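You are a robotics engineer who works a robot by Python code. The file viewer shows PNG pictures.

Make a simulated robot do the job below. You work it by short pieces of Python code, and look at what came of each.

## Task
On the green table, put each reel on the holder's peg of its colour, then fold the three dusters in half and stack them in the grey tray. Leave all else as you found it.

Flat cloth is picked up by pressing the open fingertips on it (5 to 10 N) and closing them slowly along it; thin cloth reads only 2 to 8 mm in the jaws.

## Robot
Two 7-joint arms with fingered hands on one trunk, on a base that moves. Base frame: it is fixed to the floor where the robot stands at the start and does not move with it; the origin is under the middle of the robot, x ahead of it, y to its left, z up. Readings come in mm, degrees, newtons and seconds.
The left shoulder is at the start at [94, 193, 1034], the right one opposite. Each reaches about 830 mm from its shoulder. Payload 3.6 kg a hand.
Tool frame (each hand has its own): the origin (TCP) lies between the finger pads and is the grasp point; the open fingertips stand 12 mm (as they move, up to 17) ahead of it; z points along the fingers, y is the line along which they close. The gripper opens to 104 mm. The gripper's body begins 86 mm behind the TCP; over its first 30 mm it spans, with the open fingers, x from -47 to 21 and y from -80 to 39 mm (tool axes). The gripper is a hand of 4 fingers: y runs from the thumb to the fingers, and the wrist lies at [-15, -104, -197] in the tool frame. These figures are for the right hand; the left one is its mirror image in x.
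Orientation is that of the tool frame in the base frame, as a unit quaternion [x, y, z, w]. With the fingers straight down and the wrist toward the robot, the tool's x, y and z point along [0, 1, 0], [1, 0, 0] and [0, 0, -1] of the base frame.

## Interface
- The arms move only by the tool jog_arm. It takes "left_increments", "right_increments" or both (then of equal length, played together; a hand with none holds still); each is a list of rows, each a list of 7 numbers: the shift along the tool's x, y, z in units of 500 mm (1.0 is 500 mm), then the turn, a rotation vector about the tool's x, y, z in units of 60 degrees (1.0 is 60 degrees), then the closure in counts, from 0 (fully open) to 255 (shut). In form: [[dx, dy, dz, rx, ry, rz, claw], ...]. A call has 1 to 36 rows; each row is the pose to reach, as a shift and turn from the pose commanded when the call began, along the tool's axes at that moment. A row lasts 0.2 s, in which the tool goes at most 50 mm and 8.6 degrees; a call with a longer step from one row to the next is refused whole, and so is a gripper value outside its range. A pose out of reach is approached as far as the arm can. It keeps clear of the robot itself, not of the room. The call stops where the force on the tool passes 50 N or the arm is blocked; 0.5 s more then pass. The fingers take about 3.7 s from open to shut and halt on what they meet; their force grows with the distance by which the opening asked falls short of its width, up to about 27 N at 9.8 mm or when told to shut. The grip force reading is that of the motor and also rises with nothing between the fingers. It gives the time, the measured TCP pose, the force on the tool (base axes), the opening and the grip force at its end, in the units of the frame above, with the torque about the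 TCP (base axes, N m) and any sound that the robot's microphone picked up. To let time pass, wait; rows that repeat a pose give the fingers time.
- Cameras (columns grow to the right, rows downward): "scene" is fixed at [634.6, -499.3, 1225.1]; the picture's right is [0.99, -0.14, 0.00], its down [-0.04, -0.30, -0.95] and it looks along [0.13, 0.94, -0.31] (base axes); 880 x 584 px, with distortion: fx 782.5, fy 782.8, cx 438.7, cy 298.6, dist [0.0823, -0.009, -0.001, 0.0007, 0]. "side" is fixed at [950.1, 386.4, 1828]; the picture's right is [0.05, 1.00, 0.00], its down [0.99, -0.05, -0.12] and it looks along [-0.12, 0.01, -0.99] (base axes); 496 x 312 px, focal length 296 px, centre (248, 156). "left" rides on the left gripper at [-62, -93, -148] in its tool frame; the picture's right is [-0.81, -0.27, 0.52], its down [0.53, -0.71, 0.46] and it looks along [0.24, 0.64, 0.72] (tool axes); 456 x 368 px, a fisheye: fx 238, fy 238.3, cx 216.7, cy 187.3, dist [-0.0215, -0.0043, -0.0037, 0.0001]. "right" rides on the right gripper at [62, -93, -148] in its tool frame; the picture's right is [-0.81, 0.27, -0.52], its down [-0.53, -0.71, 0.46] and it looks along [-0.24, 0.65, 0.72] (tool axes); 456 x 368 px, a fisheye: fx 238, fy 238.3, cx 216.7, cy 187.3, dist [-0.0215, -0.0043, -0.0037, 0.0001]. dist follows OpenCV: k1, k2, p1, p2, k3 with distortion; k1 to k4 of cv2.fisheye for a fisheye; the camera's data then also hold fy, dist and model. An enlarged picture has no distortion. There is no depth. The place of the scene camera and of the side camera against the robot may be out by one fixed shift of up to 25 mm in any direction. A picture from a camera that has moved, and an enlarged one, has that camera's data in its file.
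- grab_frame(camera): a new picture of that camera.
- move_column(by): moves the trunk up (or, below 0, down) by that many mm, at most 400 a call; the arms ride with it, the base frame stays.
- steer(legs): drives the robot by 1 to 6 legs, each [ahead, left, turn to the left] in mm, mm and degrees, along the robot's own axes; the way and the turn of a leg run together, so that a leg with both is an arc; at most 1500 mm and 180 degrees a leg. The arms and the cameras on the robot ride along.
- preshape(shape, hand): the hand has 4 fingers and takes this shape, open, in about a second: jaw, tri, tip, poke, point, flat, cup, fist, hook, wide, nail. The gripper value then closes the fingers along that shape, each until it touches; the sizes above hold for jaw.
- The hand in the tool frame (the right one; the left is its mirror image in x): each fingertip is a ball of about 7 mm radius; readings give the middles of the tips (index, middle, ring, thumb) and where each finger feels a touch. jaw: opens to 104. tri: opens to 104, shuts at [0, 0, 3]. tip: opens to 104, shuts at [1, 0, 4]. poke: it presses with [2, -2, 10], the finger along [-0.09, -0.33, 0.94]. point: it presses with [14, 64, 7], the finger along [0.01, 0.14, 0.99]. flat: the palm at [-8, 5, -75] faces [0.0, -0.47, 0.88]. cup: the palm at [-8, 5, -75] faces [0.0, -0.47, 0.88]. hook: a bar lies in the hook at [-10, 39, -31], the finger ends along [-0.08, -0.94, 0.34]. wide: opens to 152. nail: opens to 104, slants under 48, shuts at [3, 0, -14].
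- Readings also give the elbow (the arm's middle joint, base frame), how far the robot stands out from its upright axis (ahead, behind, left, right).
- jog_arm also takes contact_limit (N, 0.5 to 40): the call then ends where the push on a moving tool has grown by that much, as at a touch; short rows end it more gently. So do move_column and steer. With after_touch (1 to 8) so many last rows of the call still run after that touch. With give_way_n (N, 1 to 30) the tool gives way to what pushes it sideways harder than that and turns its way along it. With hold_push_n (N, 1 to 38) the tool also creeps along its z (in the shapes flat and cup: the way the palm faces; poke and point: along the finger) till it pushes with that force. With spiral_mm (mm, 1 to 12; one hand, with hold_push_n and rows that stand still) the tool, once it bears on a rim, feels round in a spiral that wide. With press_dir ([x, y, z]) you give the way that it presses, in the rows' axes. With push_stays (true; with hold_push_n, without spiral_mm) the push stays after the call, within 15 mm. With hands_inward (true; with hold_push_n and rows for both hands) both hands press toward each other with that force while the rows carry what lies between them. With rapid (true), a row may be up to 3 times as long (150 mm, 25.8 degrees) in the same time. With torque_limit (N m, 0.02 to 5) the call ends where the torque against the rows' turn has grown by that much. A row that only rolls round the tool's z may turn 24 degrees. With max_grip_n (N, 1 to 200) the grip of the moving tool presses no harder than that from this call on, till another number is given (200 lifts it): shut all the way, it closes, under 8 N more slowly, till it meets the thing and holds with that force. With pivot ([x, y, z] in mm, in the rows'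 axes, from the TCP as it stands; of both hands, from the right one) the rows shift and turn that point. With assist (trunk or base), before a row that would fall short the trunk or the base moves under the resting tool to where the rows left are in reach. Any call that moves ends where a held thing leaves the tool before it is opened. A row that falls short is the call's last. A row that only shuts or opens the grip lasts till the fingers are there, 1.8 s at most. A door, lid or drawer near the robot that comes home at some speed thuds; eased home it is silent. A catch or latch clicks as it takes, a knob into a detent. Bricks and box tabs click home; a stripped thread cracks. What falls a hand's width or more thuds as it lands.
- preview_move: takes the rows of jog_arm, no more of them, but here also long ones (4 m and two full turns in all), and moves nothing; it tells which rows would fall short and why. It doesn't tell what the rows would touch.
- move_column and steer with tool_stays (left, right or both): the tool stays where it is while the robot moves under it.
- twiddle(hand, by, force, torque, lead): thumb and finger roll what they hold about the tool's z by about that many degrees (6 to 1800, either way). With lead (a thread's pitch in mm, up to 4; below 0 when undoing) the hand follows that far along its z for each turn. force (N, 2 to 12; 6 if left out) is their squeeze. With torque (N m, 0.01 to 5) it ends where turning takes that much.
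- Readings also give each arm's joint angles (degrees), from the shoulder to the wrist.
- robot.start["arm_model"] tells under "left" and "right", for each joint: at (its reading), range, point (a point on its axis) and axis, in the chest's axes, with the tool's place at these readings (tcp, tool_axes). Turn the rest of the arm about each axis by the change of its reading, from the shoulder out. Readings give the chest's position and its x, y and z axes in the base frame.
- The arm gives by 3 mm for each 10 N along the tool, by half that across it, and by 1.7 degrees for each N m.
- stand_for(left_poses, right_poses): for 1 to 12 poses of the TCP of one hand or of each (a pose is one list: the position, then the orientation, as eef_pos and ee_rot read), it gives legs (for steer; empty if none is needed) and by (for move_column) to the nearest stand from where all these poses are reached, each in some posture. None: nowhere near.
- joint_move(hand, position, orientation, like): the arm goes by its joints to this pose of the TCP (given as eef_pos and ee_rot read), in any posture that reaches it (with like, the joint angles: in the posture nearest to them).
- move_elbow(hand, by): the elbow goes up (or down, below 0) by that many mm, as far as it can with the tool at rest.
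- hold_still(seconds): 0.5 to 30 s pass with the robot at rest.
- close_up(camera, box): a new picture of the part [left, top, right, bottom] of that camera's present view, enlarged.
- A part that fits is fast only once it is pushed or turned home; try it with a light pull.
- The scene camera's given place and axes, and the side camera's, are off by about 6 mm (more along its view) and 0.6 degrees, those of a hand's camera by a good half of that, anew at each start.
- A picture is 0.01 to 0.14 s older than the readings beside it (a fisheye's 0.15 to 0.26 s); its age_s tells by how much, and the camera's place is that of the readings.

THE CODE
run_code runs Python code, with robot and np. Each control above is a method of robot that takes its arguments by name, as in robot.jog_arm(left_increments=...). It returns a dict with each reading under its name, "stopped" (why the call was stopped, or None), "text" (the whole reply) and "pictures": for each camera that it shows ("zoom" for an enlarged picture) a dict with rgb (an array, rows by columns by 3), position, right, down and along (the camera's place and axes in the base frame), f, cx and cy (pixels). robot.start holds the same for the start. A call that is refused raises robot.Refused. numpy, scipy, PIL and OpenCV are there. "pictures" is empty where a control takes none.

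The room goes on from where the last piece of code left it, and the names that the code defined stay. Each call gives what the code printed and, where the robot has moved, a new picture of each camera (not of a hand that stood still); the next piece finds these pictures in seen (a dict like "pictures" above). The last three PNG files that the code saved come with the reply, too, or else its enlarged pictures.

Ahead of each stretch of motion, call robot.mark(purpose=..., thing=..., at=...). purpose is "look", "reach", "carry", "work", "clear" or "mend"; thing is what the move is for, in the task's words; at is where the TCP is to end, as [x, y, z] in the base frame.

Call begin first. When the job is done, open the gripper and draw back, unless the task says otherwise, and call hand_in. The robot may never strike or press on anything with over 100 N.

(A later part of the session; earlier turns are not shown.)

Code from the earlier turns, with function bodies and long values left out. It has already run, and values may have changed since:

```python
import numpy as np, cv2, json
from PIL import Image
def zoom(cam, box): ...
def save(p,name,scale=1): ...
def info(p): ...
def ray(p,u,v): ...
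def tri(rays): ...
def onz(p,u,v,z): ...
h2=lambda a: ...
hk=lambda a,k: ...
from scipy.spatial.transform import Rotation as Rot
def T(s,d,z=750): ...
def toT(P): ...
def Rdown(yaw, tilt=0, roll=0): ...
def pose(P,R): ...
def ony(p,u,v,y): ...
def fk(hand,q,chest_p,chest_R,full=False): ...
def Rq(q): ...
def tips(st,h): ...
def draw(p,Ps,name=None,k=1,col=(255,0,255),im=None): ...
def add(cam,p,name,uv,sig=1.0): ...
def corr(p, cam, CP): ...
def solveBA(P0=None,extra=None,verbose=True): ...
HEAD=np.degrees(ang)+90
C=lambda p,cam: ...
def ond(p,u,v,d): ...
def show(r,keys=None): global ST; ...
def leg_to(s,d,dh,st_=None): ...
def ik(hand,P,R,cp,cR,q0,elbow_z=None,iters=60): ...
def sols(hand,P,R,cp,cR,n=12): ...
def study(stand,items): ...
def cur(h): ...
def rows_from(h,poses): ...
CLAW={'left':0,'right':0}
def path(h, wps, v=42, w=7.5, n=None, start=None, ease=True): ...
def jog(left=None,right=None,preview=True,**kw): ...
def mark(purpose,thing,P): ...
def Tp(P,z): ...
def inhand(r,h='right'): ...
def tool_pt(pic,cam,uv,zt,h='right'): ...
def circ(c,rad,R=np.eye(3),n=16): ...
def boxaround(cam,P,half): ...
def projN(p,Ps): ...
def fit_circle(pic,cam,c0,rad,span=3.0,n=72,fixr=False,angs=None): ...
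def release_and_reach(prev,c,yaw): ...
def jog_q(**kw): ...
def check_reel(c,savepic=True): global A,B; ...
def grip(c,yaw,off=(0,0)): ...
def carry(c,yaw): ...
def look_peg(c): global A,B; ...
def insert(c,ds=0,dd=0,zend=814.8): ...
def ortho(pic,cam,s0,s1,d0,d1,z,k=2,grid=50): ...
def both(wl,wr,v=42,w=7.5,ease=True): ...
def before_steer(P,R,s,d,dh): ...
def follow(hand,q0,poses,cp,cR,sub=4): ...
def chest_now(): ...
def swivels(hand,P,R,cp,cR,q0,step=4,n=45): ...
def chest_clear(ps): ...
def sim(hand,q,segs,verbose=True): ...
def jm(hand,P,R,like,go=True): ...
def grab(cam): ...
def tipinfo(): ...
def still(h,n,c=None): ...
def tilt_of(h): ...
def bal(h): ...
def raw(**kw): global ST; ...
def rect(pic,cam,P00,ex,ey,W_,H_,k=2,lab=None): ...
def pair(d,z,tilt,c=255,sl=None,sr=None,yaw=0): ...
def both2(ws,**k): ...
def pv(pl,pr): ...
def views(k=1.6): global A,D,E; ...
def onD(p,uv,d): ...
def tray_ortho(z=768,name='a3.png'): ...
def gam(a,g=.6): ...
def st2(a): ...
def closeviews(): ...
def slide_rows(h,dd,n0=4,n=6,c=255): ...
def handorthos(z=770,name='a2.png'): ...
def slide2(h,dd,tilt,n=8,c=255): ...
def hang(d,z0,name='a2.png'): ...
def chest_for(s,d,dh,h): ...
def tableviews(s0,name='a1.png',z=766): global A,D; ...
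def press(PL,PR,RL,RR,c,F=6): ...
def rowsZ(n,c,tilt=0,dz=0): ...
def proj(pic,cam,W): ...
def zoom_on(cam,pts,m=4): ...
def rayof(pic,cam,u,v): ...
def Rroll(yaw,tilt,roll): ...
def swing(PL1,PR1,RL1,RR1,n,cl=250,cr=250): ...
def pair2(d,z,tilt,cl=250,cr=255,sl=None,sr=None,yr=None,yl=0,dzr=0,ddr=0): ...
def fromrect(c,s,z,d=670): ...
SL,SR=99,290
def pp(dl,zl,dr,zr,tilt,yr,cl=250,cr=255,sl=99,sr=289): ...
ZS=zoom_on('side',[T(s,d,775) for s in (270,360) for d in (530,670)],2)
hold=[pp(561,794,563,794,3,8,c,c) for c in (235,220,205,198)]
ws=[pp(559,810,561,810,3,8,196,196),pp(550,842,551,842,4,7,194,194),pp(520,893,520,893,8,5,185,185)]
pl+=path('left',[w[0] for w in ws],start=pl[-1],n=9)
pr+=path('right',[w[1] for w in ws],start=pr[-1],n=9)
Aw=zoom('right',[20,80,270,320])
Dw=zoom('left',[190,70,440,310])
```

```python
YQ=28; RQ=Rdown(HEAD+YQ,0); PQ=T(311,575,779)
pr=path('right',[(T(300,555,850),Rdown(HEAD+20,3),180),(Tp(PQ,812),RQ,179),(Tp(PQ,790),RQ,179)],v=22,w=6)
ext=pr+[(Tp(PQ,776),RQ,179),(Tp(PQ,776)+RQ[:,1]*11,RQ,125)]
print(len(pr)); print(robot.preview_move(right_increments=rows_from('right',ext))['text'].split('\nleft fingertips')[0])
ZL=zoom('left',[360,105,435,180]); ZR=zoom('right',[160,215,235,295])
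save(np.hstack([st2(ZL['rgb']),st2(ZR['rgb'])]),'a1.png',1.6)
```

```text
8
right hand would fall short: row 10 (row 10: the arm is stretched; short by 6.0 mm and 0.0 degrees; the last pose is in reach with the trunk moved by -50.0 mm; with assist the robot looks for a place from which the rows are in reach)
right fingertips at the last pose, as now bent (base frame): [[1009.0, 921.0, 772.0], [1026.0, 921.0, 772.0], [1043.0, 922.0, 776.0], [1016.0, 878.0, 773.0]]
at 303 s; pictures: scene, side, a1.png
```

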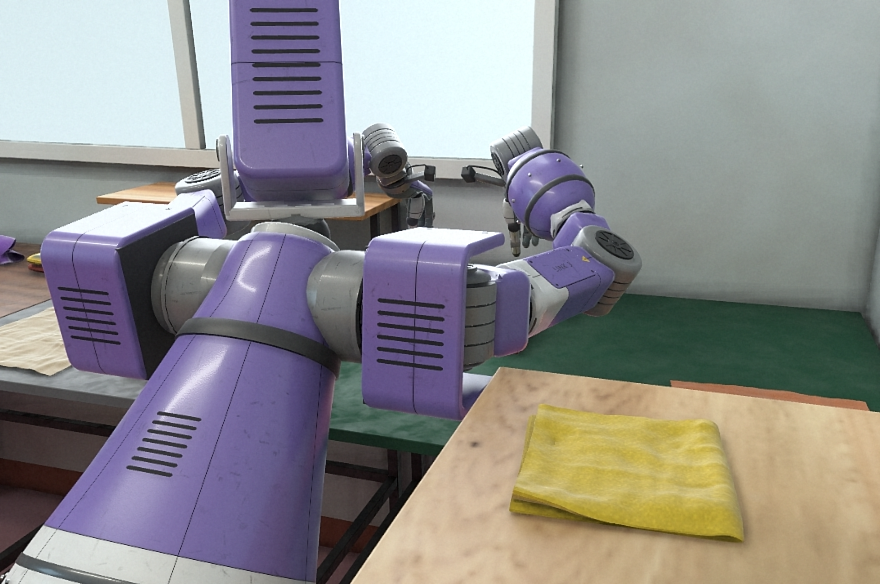

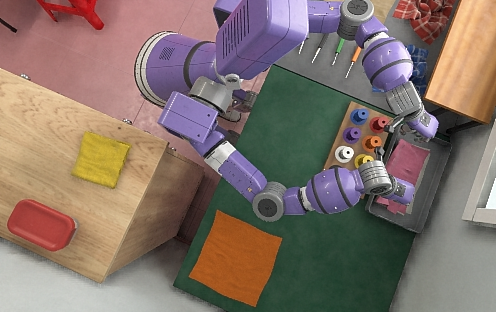

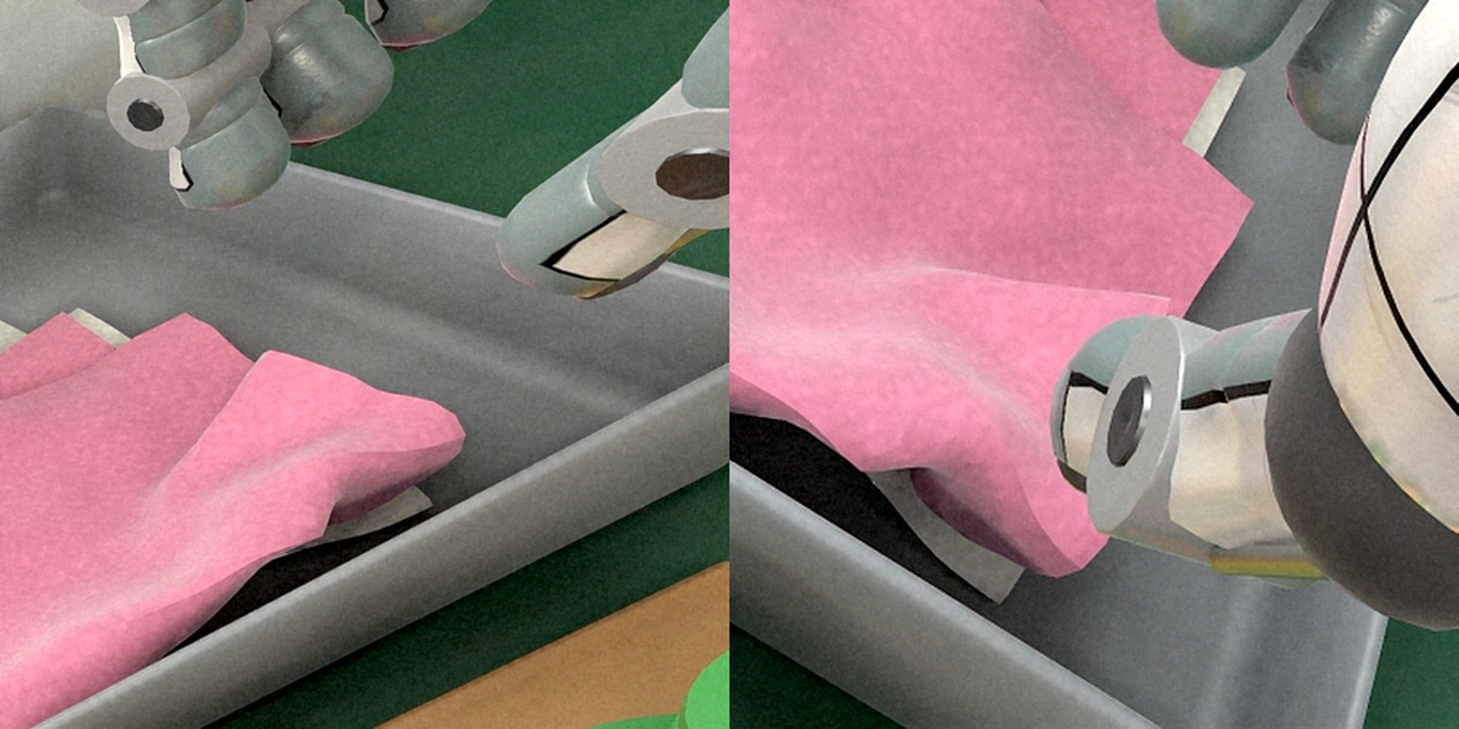

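```python
Pd,e=tri([rayof(ZL,'left',697/1.6,175/1.6),rayof(ZR,'right',(1128-729.6)/1.6,422/1.6)])
P0,R0=cur('right'); print('disc in tool',(R0.T@(Pd-P0)).round(1),e)
ZL3=zoom('left',[385,20,456,135]); ZR3=zoom('right',[180,190,290,300])
save(np.hstack([st2(ZL3['rgb']),st2(ZR3['rgb'])]),'a1.png',1.5)
# right thumb seen from the left camera, drawn on the tool's y-z plane
Image.fromarray(st2(rect(ZL3,'left',P0-R0[:,1]*-20-R0[:,2]*80,-R0[:,1],R0[:,2],120,100,6,(20,-1,-80,1)))).save('a2.png')
```

```text
disc in tool [  9.6 -34.5 -20.6] [0.1, 0.1]
at 303 s; pictures: a1.png, a2.png
```

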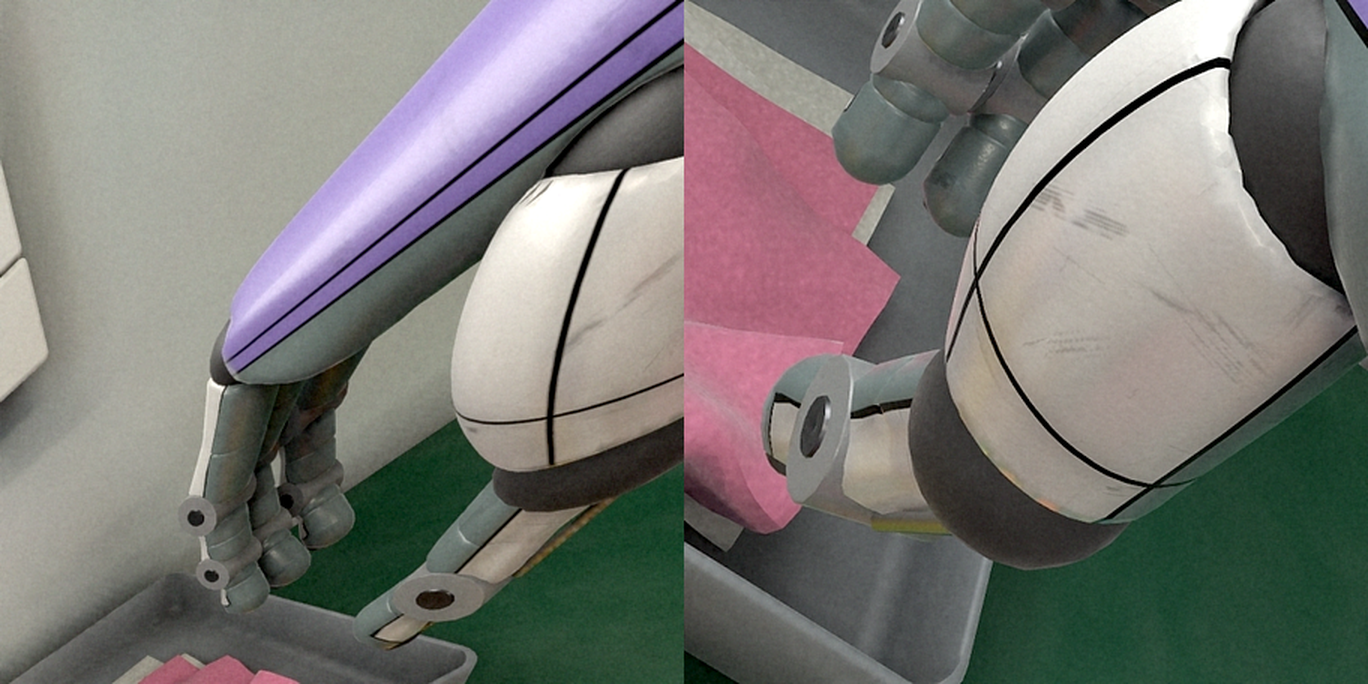

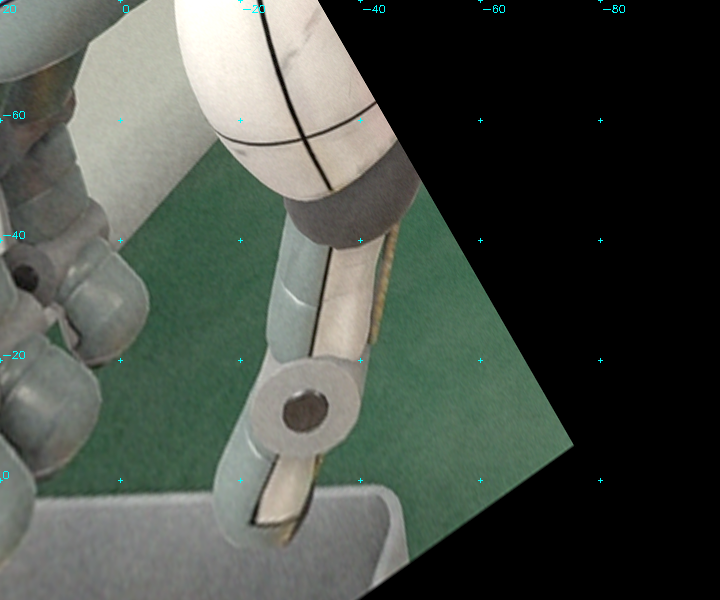

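```python
RQ=Rdown(HEAD+16,0.5); PQ=T(315,575,779)
pr=path('right',[(T(303,556,848),Rdown(HEAD+12,3),181),(Tp(PQ,808),RQ,179),(Tp(PQ,785),RQ,179)],v=20,w=6)
ext=pr+[(Tp(PQ,775),RQ,179),(Tp(PQ,775)+RQ[:,1]*8,RQ,125)]
t=robot.preview_move(right_increments=rows_from('right',ext))['text'].split('\n')[0]; print(t)
if 'every row' in t:
    mark('reach','pink duster',Tp(PQ,777))
    r=jog_q(right=pr)
    r=raw(right_increments=rowsZ(4,179),hold_push_n=5,push_stays=True,max_grip_n=200); tipinfo()
    ZL=zoom('left',[345,95,445,195]); ZR=zoom('right',[150,170,270,300])
    save(np.hstack([st2(ZL['rgb']),st2(ZR['rgb'])]),'a1.png',1.6)
```

```text
every row is in reach
right T [314.8 575.3 784.7] F [-0.2, -0.3, 0.2] w 30.1 gf 0.0 elb [422. 198. 935.] stop: None []
right T [314.7 575.4 779.5] F [-0.2, -0.3, 4.1] w 31.3 gf 0.2 bal -0.025 tilt [0.7 0.3] stop: None
left tips [[-6.6, 20.9, 3.7], [10.9, 20.5, 4.0], [27.1, 20.9, 0.4], [-0.3, -21.8, 3.7]] touch None tq [0.07, 0.02, 0.05] meanF [0.35, -0.31, -0.38]
right tips [[6.6, 21.9, 4.2], [-11.0, 21.4, 4.1], [-28.0, 22.9, -0.3], [0.2, -22.5, 3.0]] touch None tq [-0.03, -0.02, -0.01] meanF [-0.23, -0.33, 1.5]
at 307 s; pictures: scene, right, side, a1.png
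```

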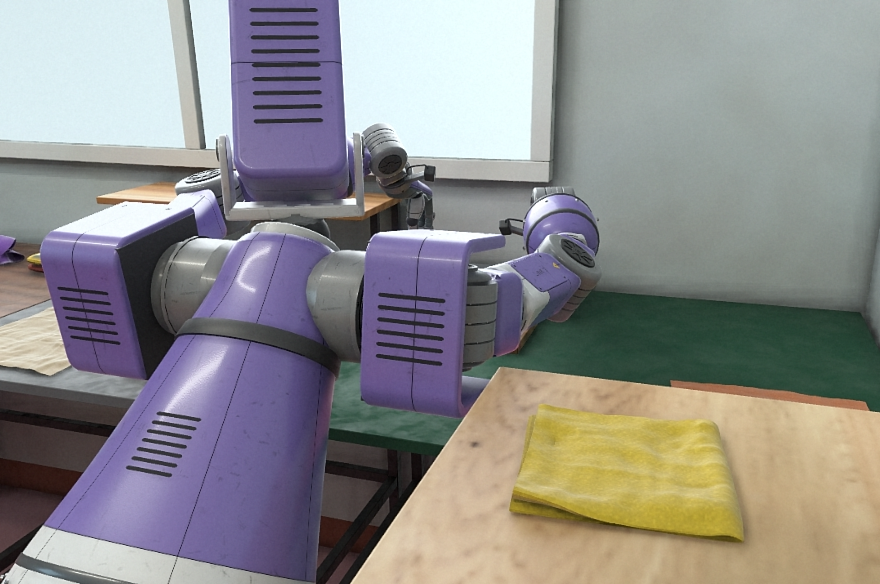

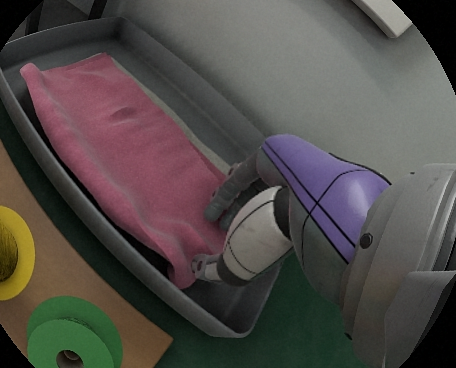

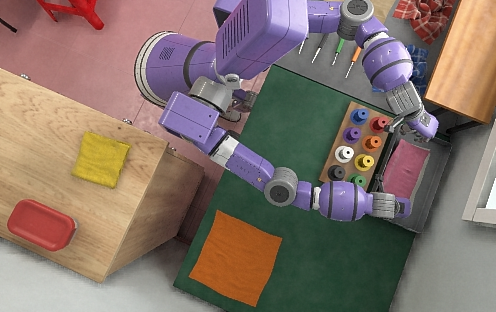

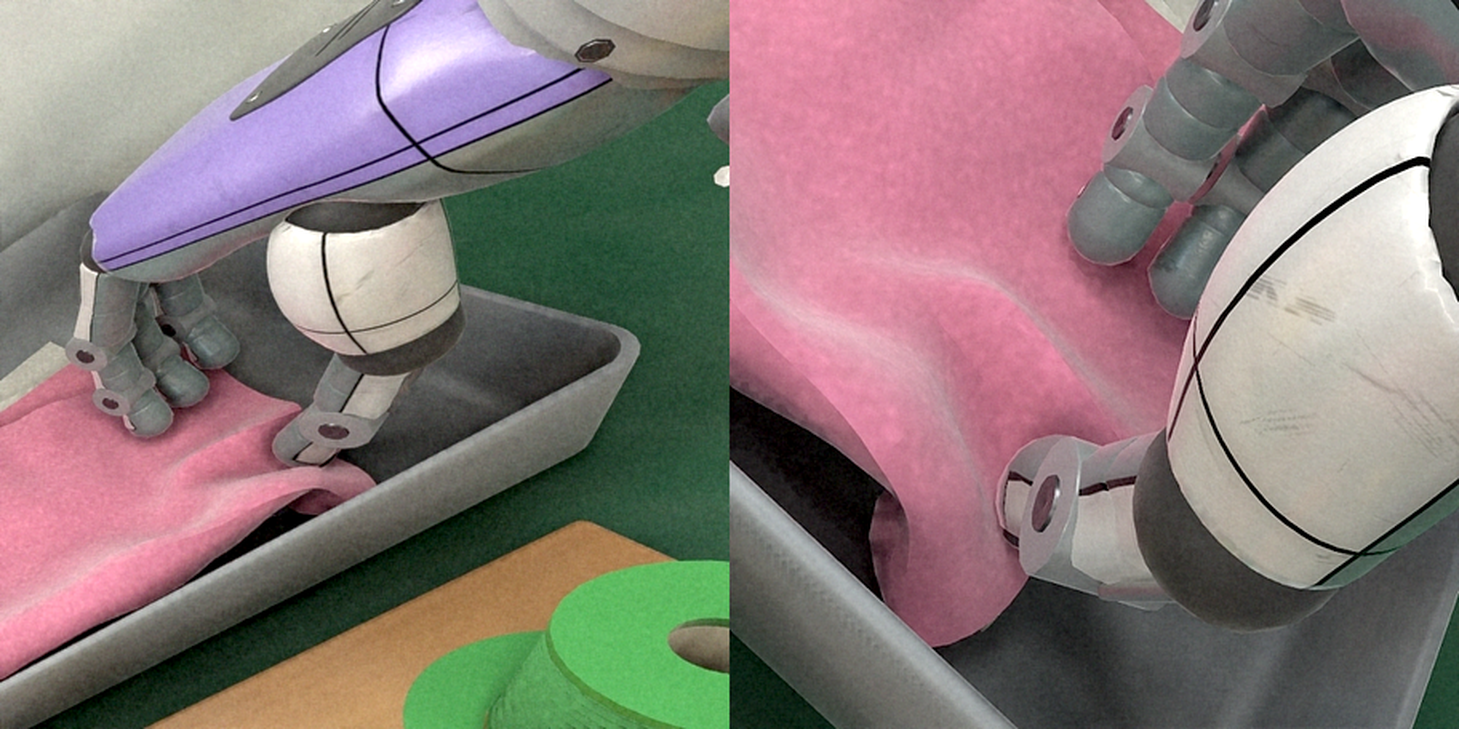

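```python
mark('work','pink duster',T(313,583,779))
n=6
rows=[[0,8*(i+1)/n/500,0,0,0,0,179-(179-130)*(i+1)/n] for i in range(n)]
r=raw(right_increments=rows,hold_push_n=5); tipinfo()
P0,R0=cur('right')
mark('clear','pink duster',T(300,535,885))
pr=path('right',[(Tp(P0,800),R0,130),(T(308,565,840),Rdown(HEAD+12,3),130),(T(300,525,888),Rdown(HEAD+5,8),130)],v=22,w=6)
r=jog_q(right=pr)
```

```text
right T [312.6 583.3 779.1] F [0.0, -1.3, 3.9] w 53.6 gf 5.0 bal 0.079 tilt [0.7 0.2] stop: None
left tips [[-6.6, 20.9, 3.7], [10.9, 20.5, 4.0], [27.1, 20.9, 0.4], [-0.3, -21.8, 3.7]] touch None tq [0.06, 0.02, 0.04] meanF None
right tips [[6.0, 31.8, 3.7], [-11.4, 34.6, 3.4], [-27.2, 34.0, -0.6], [-0.1, -36.8, 2.8]] touch None tq [0.07, -0.05, -0.03] meanF None
right T [310.5 575.7 819.5] F [0.0, -0.1, -0.3] w 48.4 gf 0.1 elb [422. 200. 949.] stop: stopped in row 3 (right hand): the held thing left the tool; the commanded pose is now the measured one []
at 309 s; pictures: scene, right, side
```

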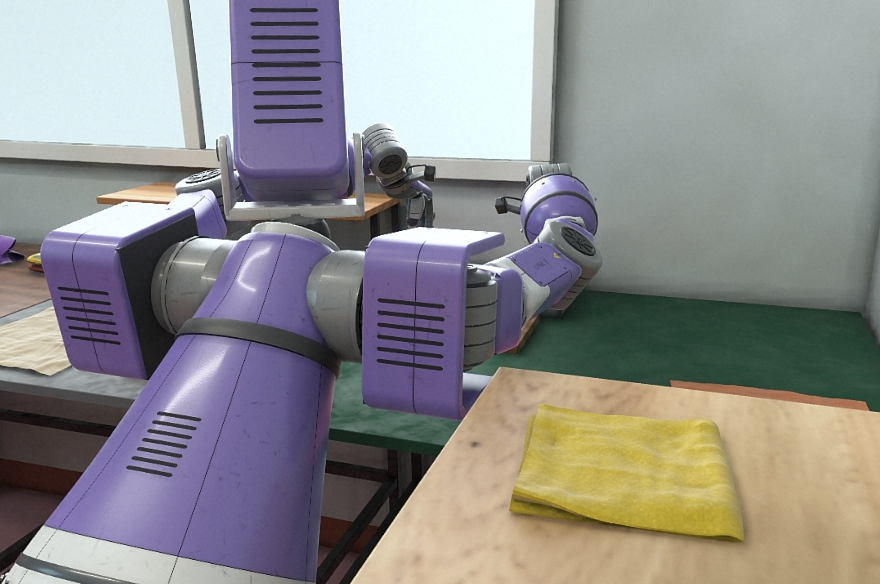

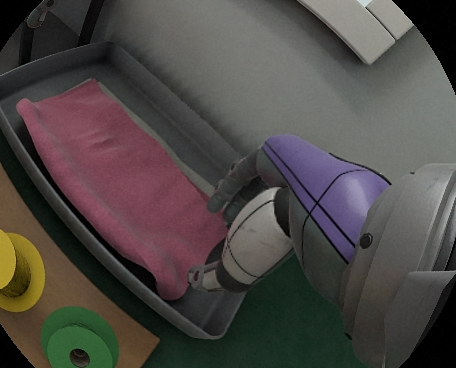

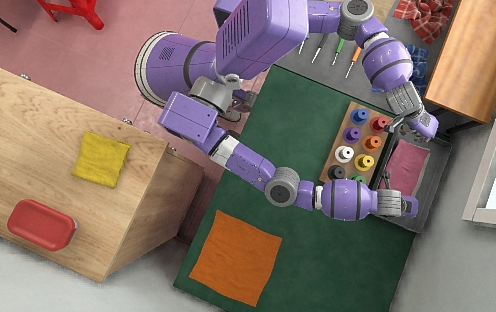

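```python
ZL=zoom('left',[340,95,440,195]); ZR=zoom('right',[130,180,240,300])
save(np.hstack([st2(ZL['rgb']),st2(ZR['rgb'])]),'a1.png',1.6)
handorthos(778,'a2.png'); _=tray_ortho(775)
```

```text
at 309 s; pictures: a1.png, a2.png, a3.png
```

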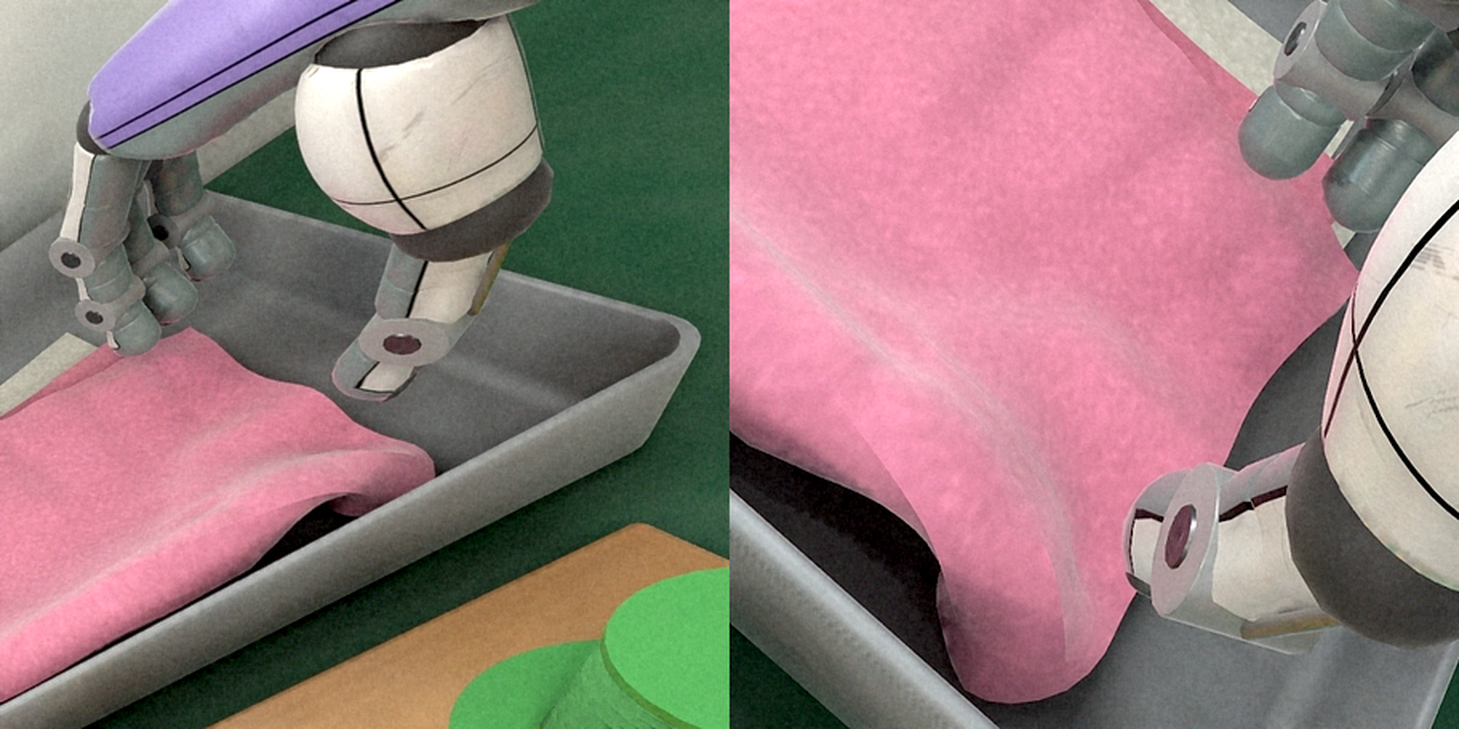

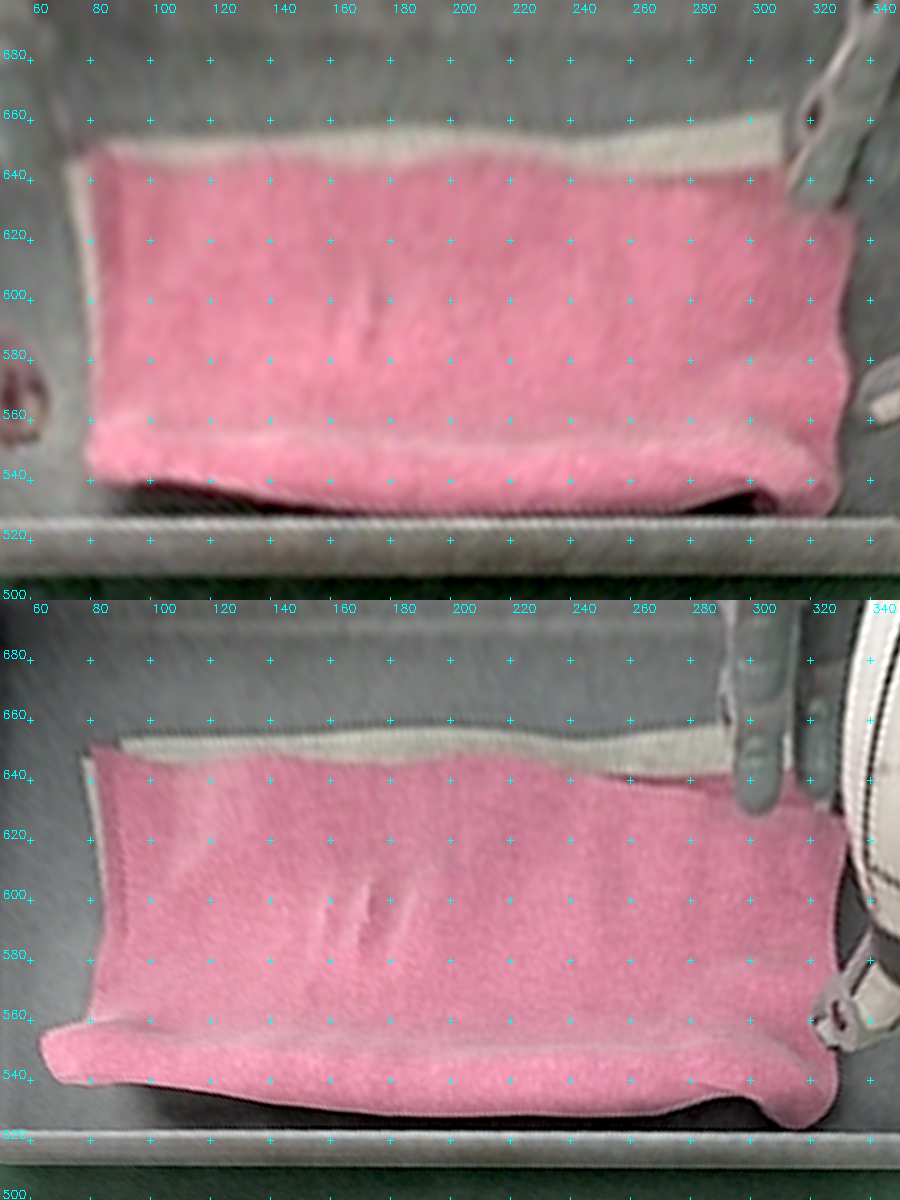

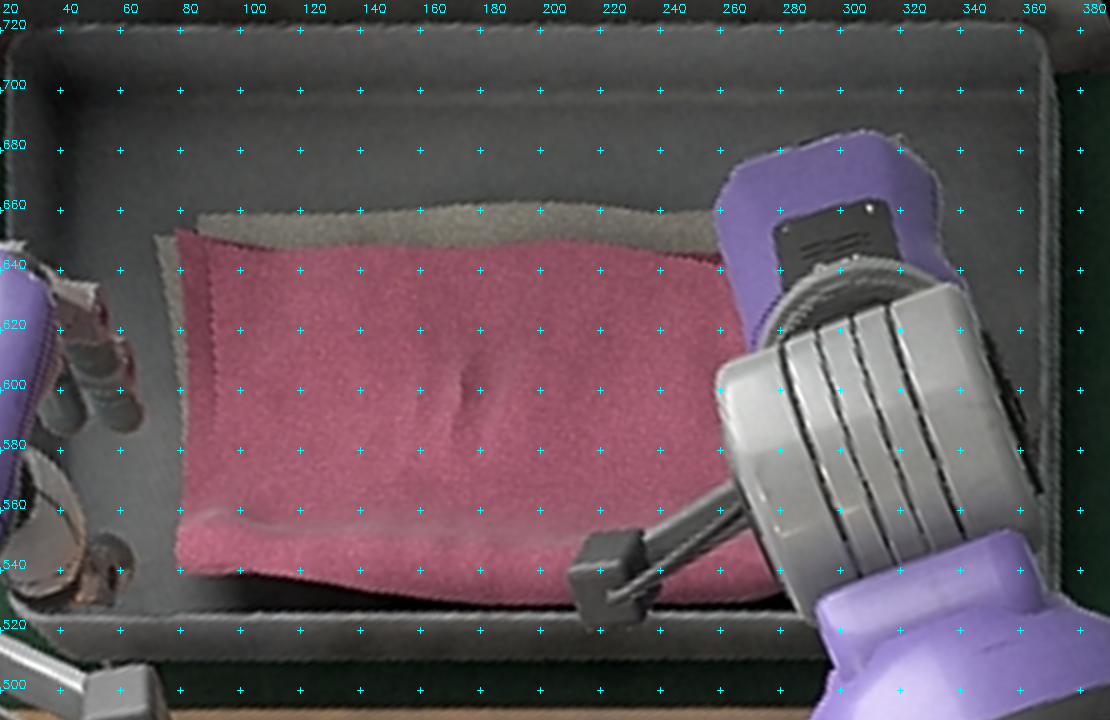

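```python
E=zoom('side',[180,200,295,312])
Image.fromarray(st2(ortho(E,'side',540,880,0,330,763,k=3,grid=20))).save('a1.png')
```

```text
at 309 s; pictures: a1.png
```

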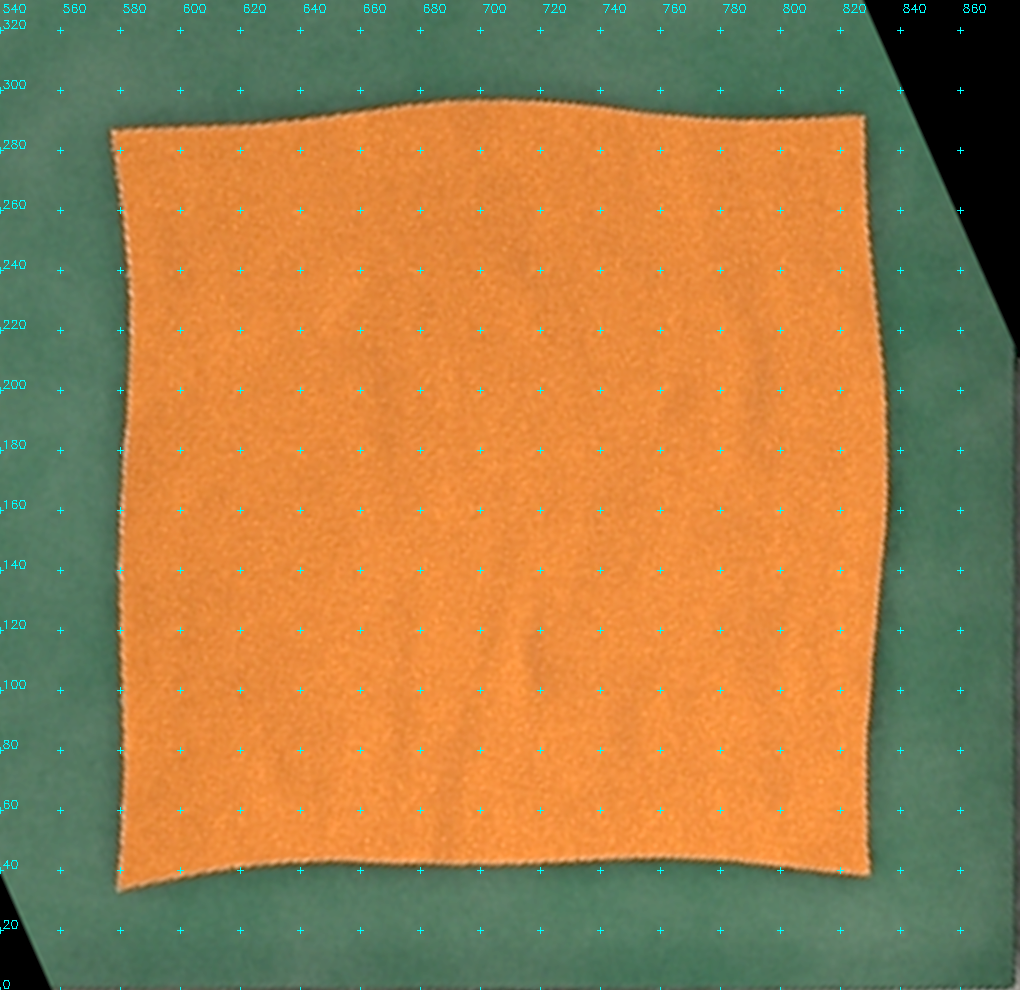

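```python
show(robot.hold_still(seconds=0.5)) if False else None
qL=np.array(ST['left_joint angles'],float); qR=np.array(ST['right_joint angles'],float); print(qL,qR)
S0=(172,-215.8,-1.4)
def relpose(P,R,dh0,dh1):
    c=T(172,-215.8,0); Rz=Rot.from_euler('z',dh1-dh0,degrees=True).as_matrix(); return c+Rz@(P-c),Rz@R
for dh in (-28,-33,-38,-43):
  for h in (100,150,200):
    S1=(172,-215.8,dh); out=[]
    for hand,q,s0,sg,yaw in (('left',qL,99,604,-4),('right',qR,299,806,-4)):
        Pa,Ra=T(s0,400,900),Rdown(HEAD+(10 if hand=='left' else 14),10)
        Pb,Rb=relpose(Pa,Ra,-1.4,dh)
        segs=[('back',S0,-60,Pa,Ra),('col',S0,h,Pa,Ra),('turn',S1,h,Pb,Rb),('over',S1,h,T(sg,165,830),Rdown(HEAD+yaw,0)),('pinch',S1,h,T(sg,165,772),Rdown(HEAD+yaw,0)),('lift',S1,h,T(sg,165,910),Rdown(HEAD,0))]
        w,q2=sim(hand,q,segs,verbose=False); out.append(w.tolist())
    print(dh,h,out)
```

```text
[135.5  25.  -80.7  75.5  56.6 -75.   53. ] [122.1  13.2 -53.5  40.7  54.4 -67.6   5.2]
-28 100 [[0.0, 253.27, 1011.52, 0.19], [26.12, 60.55, 917.82, 0.0]]
-28 150 [[0.0, 261.33, 1011.52, 0.49], [26.12, 94.36, 917.82, 0.0]]
-28 200 [[0.0, 276.48, 1011.52, 6.49], [1.81, 94.99, 917.82, 0.08]]
-33 100 [[4.99, 234.59, 1011.52, 0.0], [26.12, 58.21, 917.82, 0.0]]
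-33 150 [[0.27, 234.59, 1011.52, 0.0], [26.12, 93.03, 917.82, 0.0]]
-33 200 [[0.0, 259.89, 1011.52, 6.47], [2.8, 94.99, 917.82, 0.19]]
-38 100 [[8.47, 234.6, 1011.52, 0.0], [26.12, 59.82, 917.82, 0.0]]
-38 150 [[9.13, 234.6, 1011.52, 0.0], [19.38, 91.06, 917.82, 0.0]]
-38 200 [[0.0, 237.35, 1011.52, 0.38], [0.0, 94.99, 917.82, 0.28]]
-43 100 [[5.89, 234.6, 1011.52, 0.0], [26.12, 58.39, 917.82, 0.0]]
-43 150 [[11.01, 234.6, 1011.52, 0.0], [2.92, 89.3, 917.82, 0.09]]
-43 200 [[7.81, 234.59, 1011.52, 0.0], [0.0, 94.99, 917.82, 0.39]]
at 309 s; pictures: none, as the robot has not moved
```

```python
for dh,h in ((-38,150),(-37,160),(-39,140)):
    S1=(172,-215.8,dh); print(dh,h)
    for hand,q,sg,yaw in (('left',qL,604,-4),('right',qR,806,-4)):
        Pb,Rb=T(sg-8,160,878),Rdown(HEAD+yaw,3)
        Pa,Ra=relpose(Pb,Rb,dh,-1.4); print(' ',hand,toT(Pa))
        segs=[('back',S0,-60,Pa,Ra),('col',S0,h,Pa,Ra),('turn',S1,h,Pb,Rb),('pinch',S1,h,T(sg,165,772),Rdown(HEAD+yaw,0)),('lift',S1,h,T(sg,165,910),Rdown(HEAD,0))]
        w,q2=sim(hand,q,segs,verbose=True); print('  ',w)
```

```text
-38 150
  left [288.3 338.7 878. ]
    back [ 139.   -6.  -83.   80.   61. -115.  111.] [  53.  200. 1030.] 434 0.006
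    col [ 110.   -9. -102.   68.   51.  -94.  115.] [  67.  155. 1134.] 434 0.0
    turn [ 110.   -9. -102.   68.   51.  -94.  115.] [ 308.  145. 1134.] 249 0.001
    pinch [  98.  -15. -107.   49.   47.  -80.  112.] [ 316.  108. 1075.] 235 0.001
    lift [113. -11. -98.  63.  55. -96. 113.] [ 314.  140. 1150.] 281 0.001
   [   0.   234.  1013.1    0. ]
  right [450.5 459.1 878. ]
    back [114.  44. -42.  74.  76. -82. -13.] [575. 121. 932.] 95 0.0
    col [ 87.  36. -47.  56.  76. -59. -29.] [ 539.   82. 1063.] 214 0.0
    turn [ 87.  36. -47.  56.  76. -59. -29.] [ 644. -196. 1063.] 113 0.0
    pinch [ 89.  21. -46.  22.  80. -50. -53.] [ 607. -125. 1054.] 114 0.001
    lift [ 95.  33. -48.  47.  77. -66. -36.] [ 644. -168. 1090.] 140 0.001
   [ 19.6  95.  930.7   0. ]
-37 160
  left [298.  336.6 878. ]
    back [ 139.   -8.  -83.   79.   61. -115.  110.] [  61.  198. 1028.] 430 0.005
    col [ 107.  -11. -103.   64.   50.  -92.  114.] [  77.  147. 1138.] 430 0.0
    turn [ 107.  -11. -103.   65.   50.  -92.  114.] [ 306.  134. 1138.] 249 0.001
    pinch [  95.  -18. -108.   43.   46.  -78.  109.] [ 315.   89. 1078.] 235 0.0
    lift [110. -13. -98.  60.  54. -94. 111.] [ 312.  130. 1154.] 281 0.001
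   [   0.   234.  1013.2    0. ]
  right [462.2 454.2 878. ]
    back [113.  45. -42.  75.  76. -82. -13.] [582. 114. 931.] 95 0.0
    col [ 85.  37. -47.  54.  76. -57. -31.] [ 541.   75. 1071.] 220 0.0
    turn [ 85.  37. -47.  54.  76. -57. -31.] [ 641. -194. 1071.] 121 0.0
    pinch [ 89.  19. -45.  14.  83. -49. -59.] [ 594.  -98. 1080.] 149 0.011
    lift [ 92.  33. -48.  46.  78. -64. -38.] [ 642. -167. 1099.] 149 0.001
   [ 12.1  95.  929.8   0. ]
-39 140
  left [278.6 340.6 878. ]
    back [ 139.   -5.  -84.   81.   62. -115.  112.] [  45.  201. 1032.] 439 0.007
    col [ 112.   -7. -102.   71.   52.  -95.  116.] [  57.  160. 1131.] 439 0.0
    turn [ 112.   -7. -102.   70.   52.  -95.  116.] [ 311.  152. 1131.] 249 0.0
    pinch [ 101.  -12. -107.   54.   48.  -82.  114.] [ 317.  120. 1072.] 235 0.001
    lift [115.  -9. -98.  66.  56. -97. 114.] [ 316.  148. 1147.] 281 0.001
   [   0.   234.  1013.1    0. ]
  right [438.7 463.9 878. ]
    back [114.  42. -43.  73.  76. -82. -14.] [567. 127. 932.] 95 0.0
    col [ 89.  35. -47.  56.  75. -60. -29.] [ 535.   88. 1056.] 208 0.0
    turn [ 89.  35. -47.  56.  75. -60. -29.] [ 645. -196. 1057.] 107 0.0
    pinch [ 89.  22. -46.  25.  79. -51. -50.] [ 611. -133. 1044.] 102 0.0
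    lift [ 96.  32. -48.  47.  77. -67. -36.] [ 645. -168. 1085.] 135 0.001
   [ 23.3  91.7 931.5   0. ]
at 309 s; pictures: none, as the robot has not moved
```

```python
CLAW['right']=135
S1=(172,-215.8,-38.5)
PaR,RaR=relpose(T(795,160,880),Rdown(HEAD-4,4),-38.5,-1.4)
PaL,RaL=T(258,368,888),Rdown(HEAD+17,14)
pl,pr=both([(T(170,455,893),Rdown(HEAD+7,11),140),(PaL,RaL,103)],[(T(316,560,862),Rdown(HEAD+17,3),125),(T(365,512,882),Rdown(HEAD+24,4),110),(PaR,RaR,103)],v=30,w=6); print(len(pl))
mark('reach','orange duster',T(803,165,772))
r=jog_q(left=pl,right=pr)
r=robot.move_column(by=205,tool_stays='both'); show(r)
```

```text
9
left T [257.7 368.1 888.3] F [0.2, 0.2, -0.1] w 61.7 gf 0.0 elb [  -3.  203. 1048.] stop: None []
right T [442.2 459.8 880.3] F [-0.4, -0.1, 0.0] w 61.1 gf 0.0 elb [574. 123. 928.] stop: None []
stopped: None clock 315.5
left T [258.1 367.8 886.9] F [0.4, 0.1, -0.3] w 61.7 gf 0.0 elbowT [  17.9  171.6 1149. ] q [115.7, -0.5, -109.3, 83.6, 40.4, -87.1, 112.9]
right T [442.1 459.6 879.8] F [-0.1, -0.3, -0.4] w 61.1 gf 0.0 elbowT [ 546.3   82.1 1054. ] q [86.9, 38.0, -47.0, 60.5, 75.2, -58.8, -26.8]
baseT [ 172.  -215.8] -1.4 chestT [ 173.5 -160.4 1180.1] bow 27.9 out [750.0, 260.0, 260.0, 440.0] travel [-406.0, 131.0]
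at 316 s; pictures: scene, right, left, side
```

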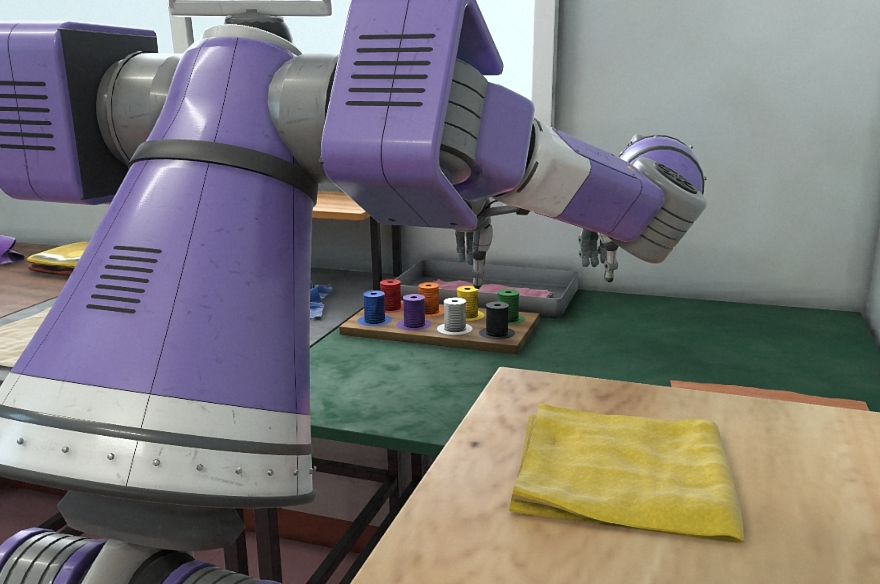

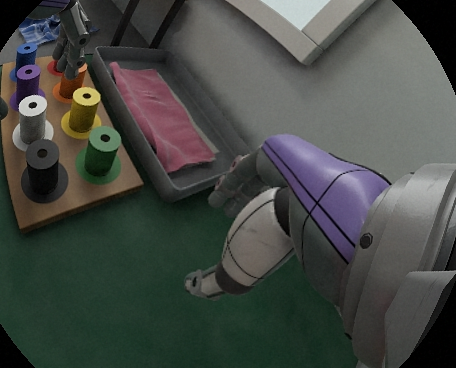

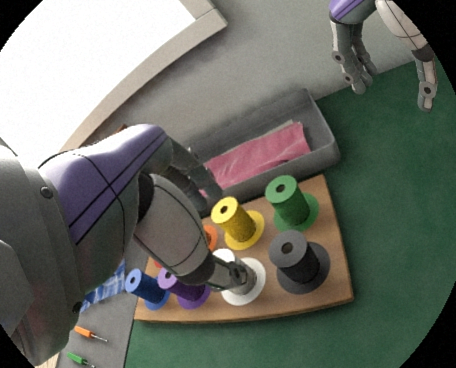

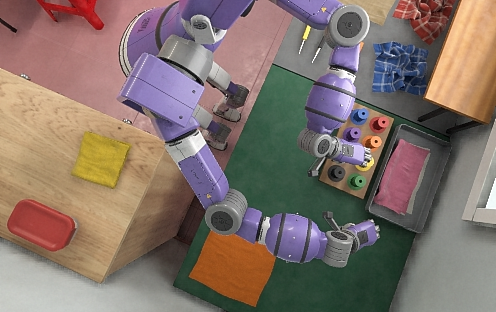

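```python
_=tray_ortho(775,'a3.png')
r=robot.steer(legs=[leg_to(172,-215.8,-38.5)]); show(r)
tableviews(540,'a1.png',763)
```

```text
stopped: None clock 317.5
left T [594.1 195.3 887.7] F [0.2, -0.2, -0.3] w 61.7 gf 0.1 elbowT [ 284.3  186.3 1149. ] q [115.7, -0.6, -109.3, 83.6, 40.5, -87.2, 112.8]
right T [795.9 156.  880.2] F [-0.4, -0.3, 0.1] w 61.1 gf 0.2 elbowT [ 648.9 -206.9 1054. ] q [86.8, 38.1, -46.9, 60.6, 75.3, -58.8, -26.8]
baseT [ 172.7 -210.8] -38.5 chestT [ 205.2 -172.1 1180.2] bow 27.9 out [750.0, 260.0, 260.0, 440.0] travel [-404.0, 132.0]
at 318 s; pictures: scene, right, left, side, a3.png, a1.png
```

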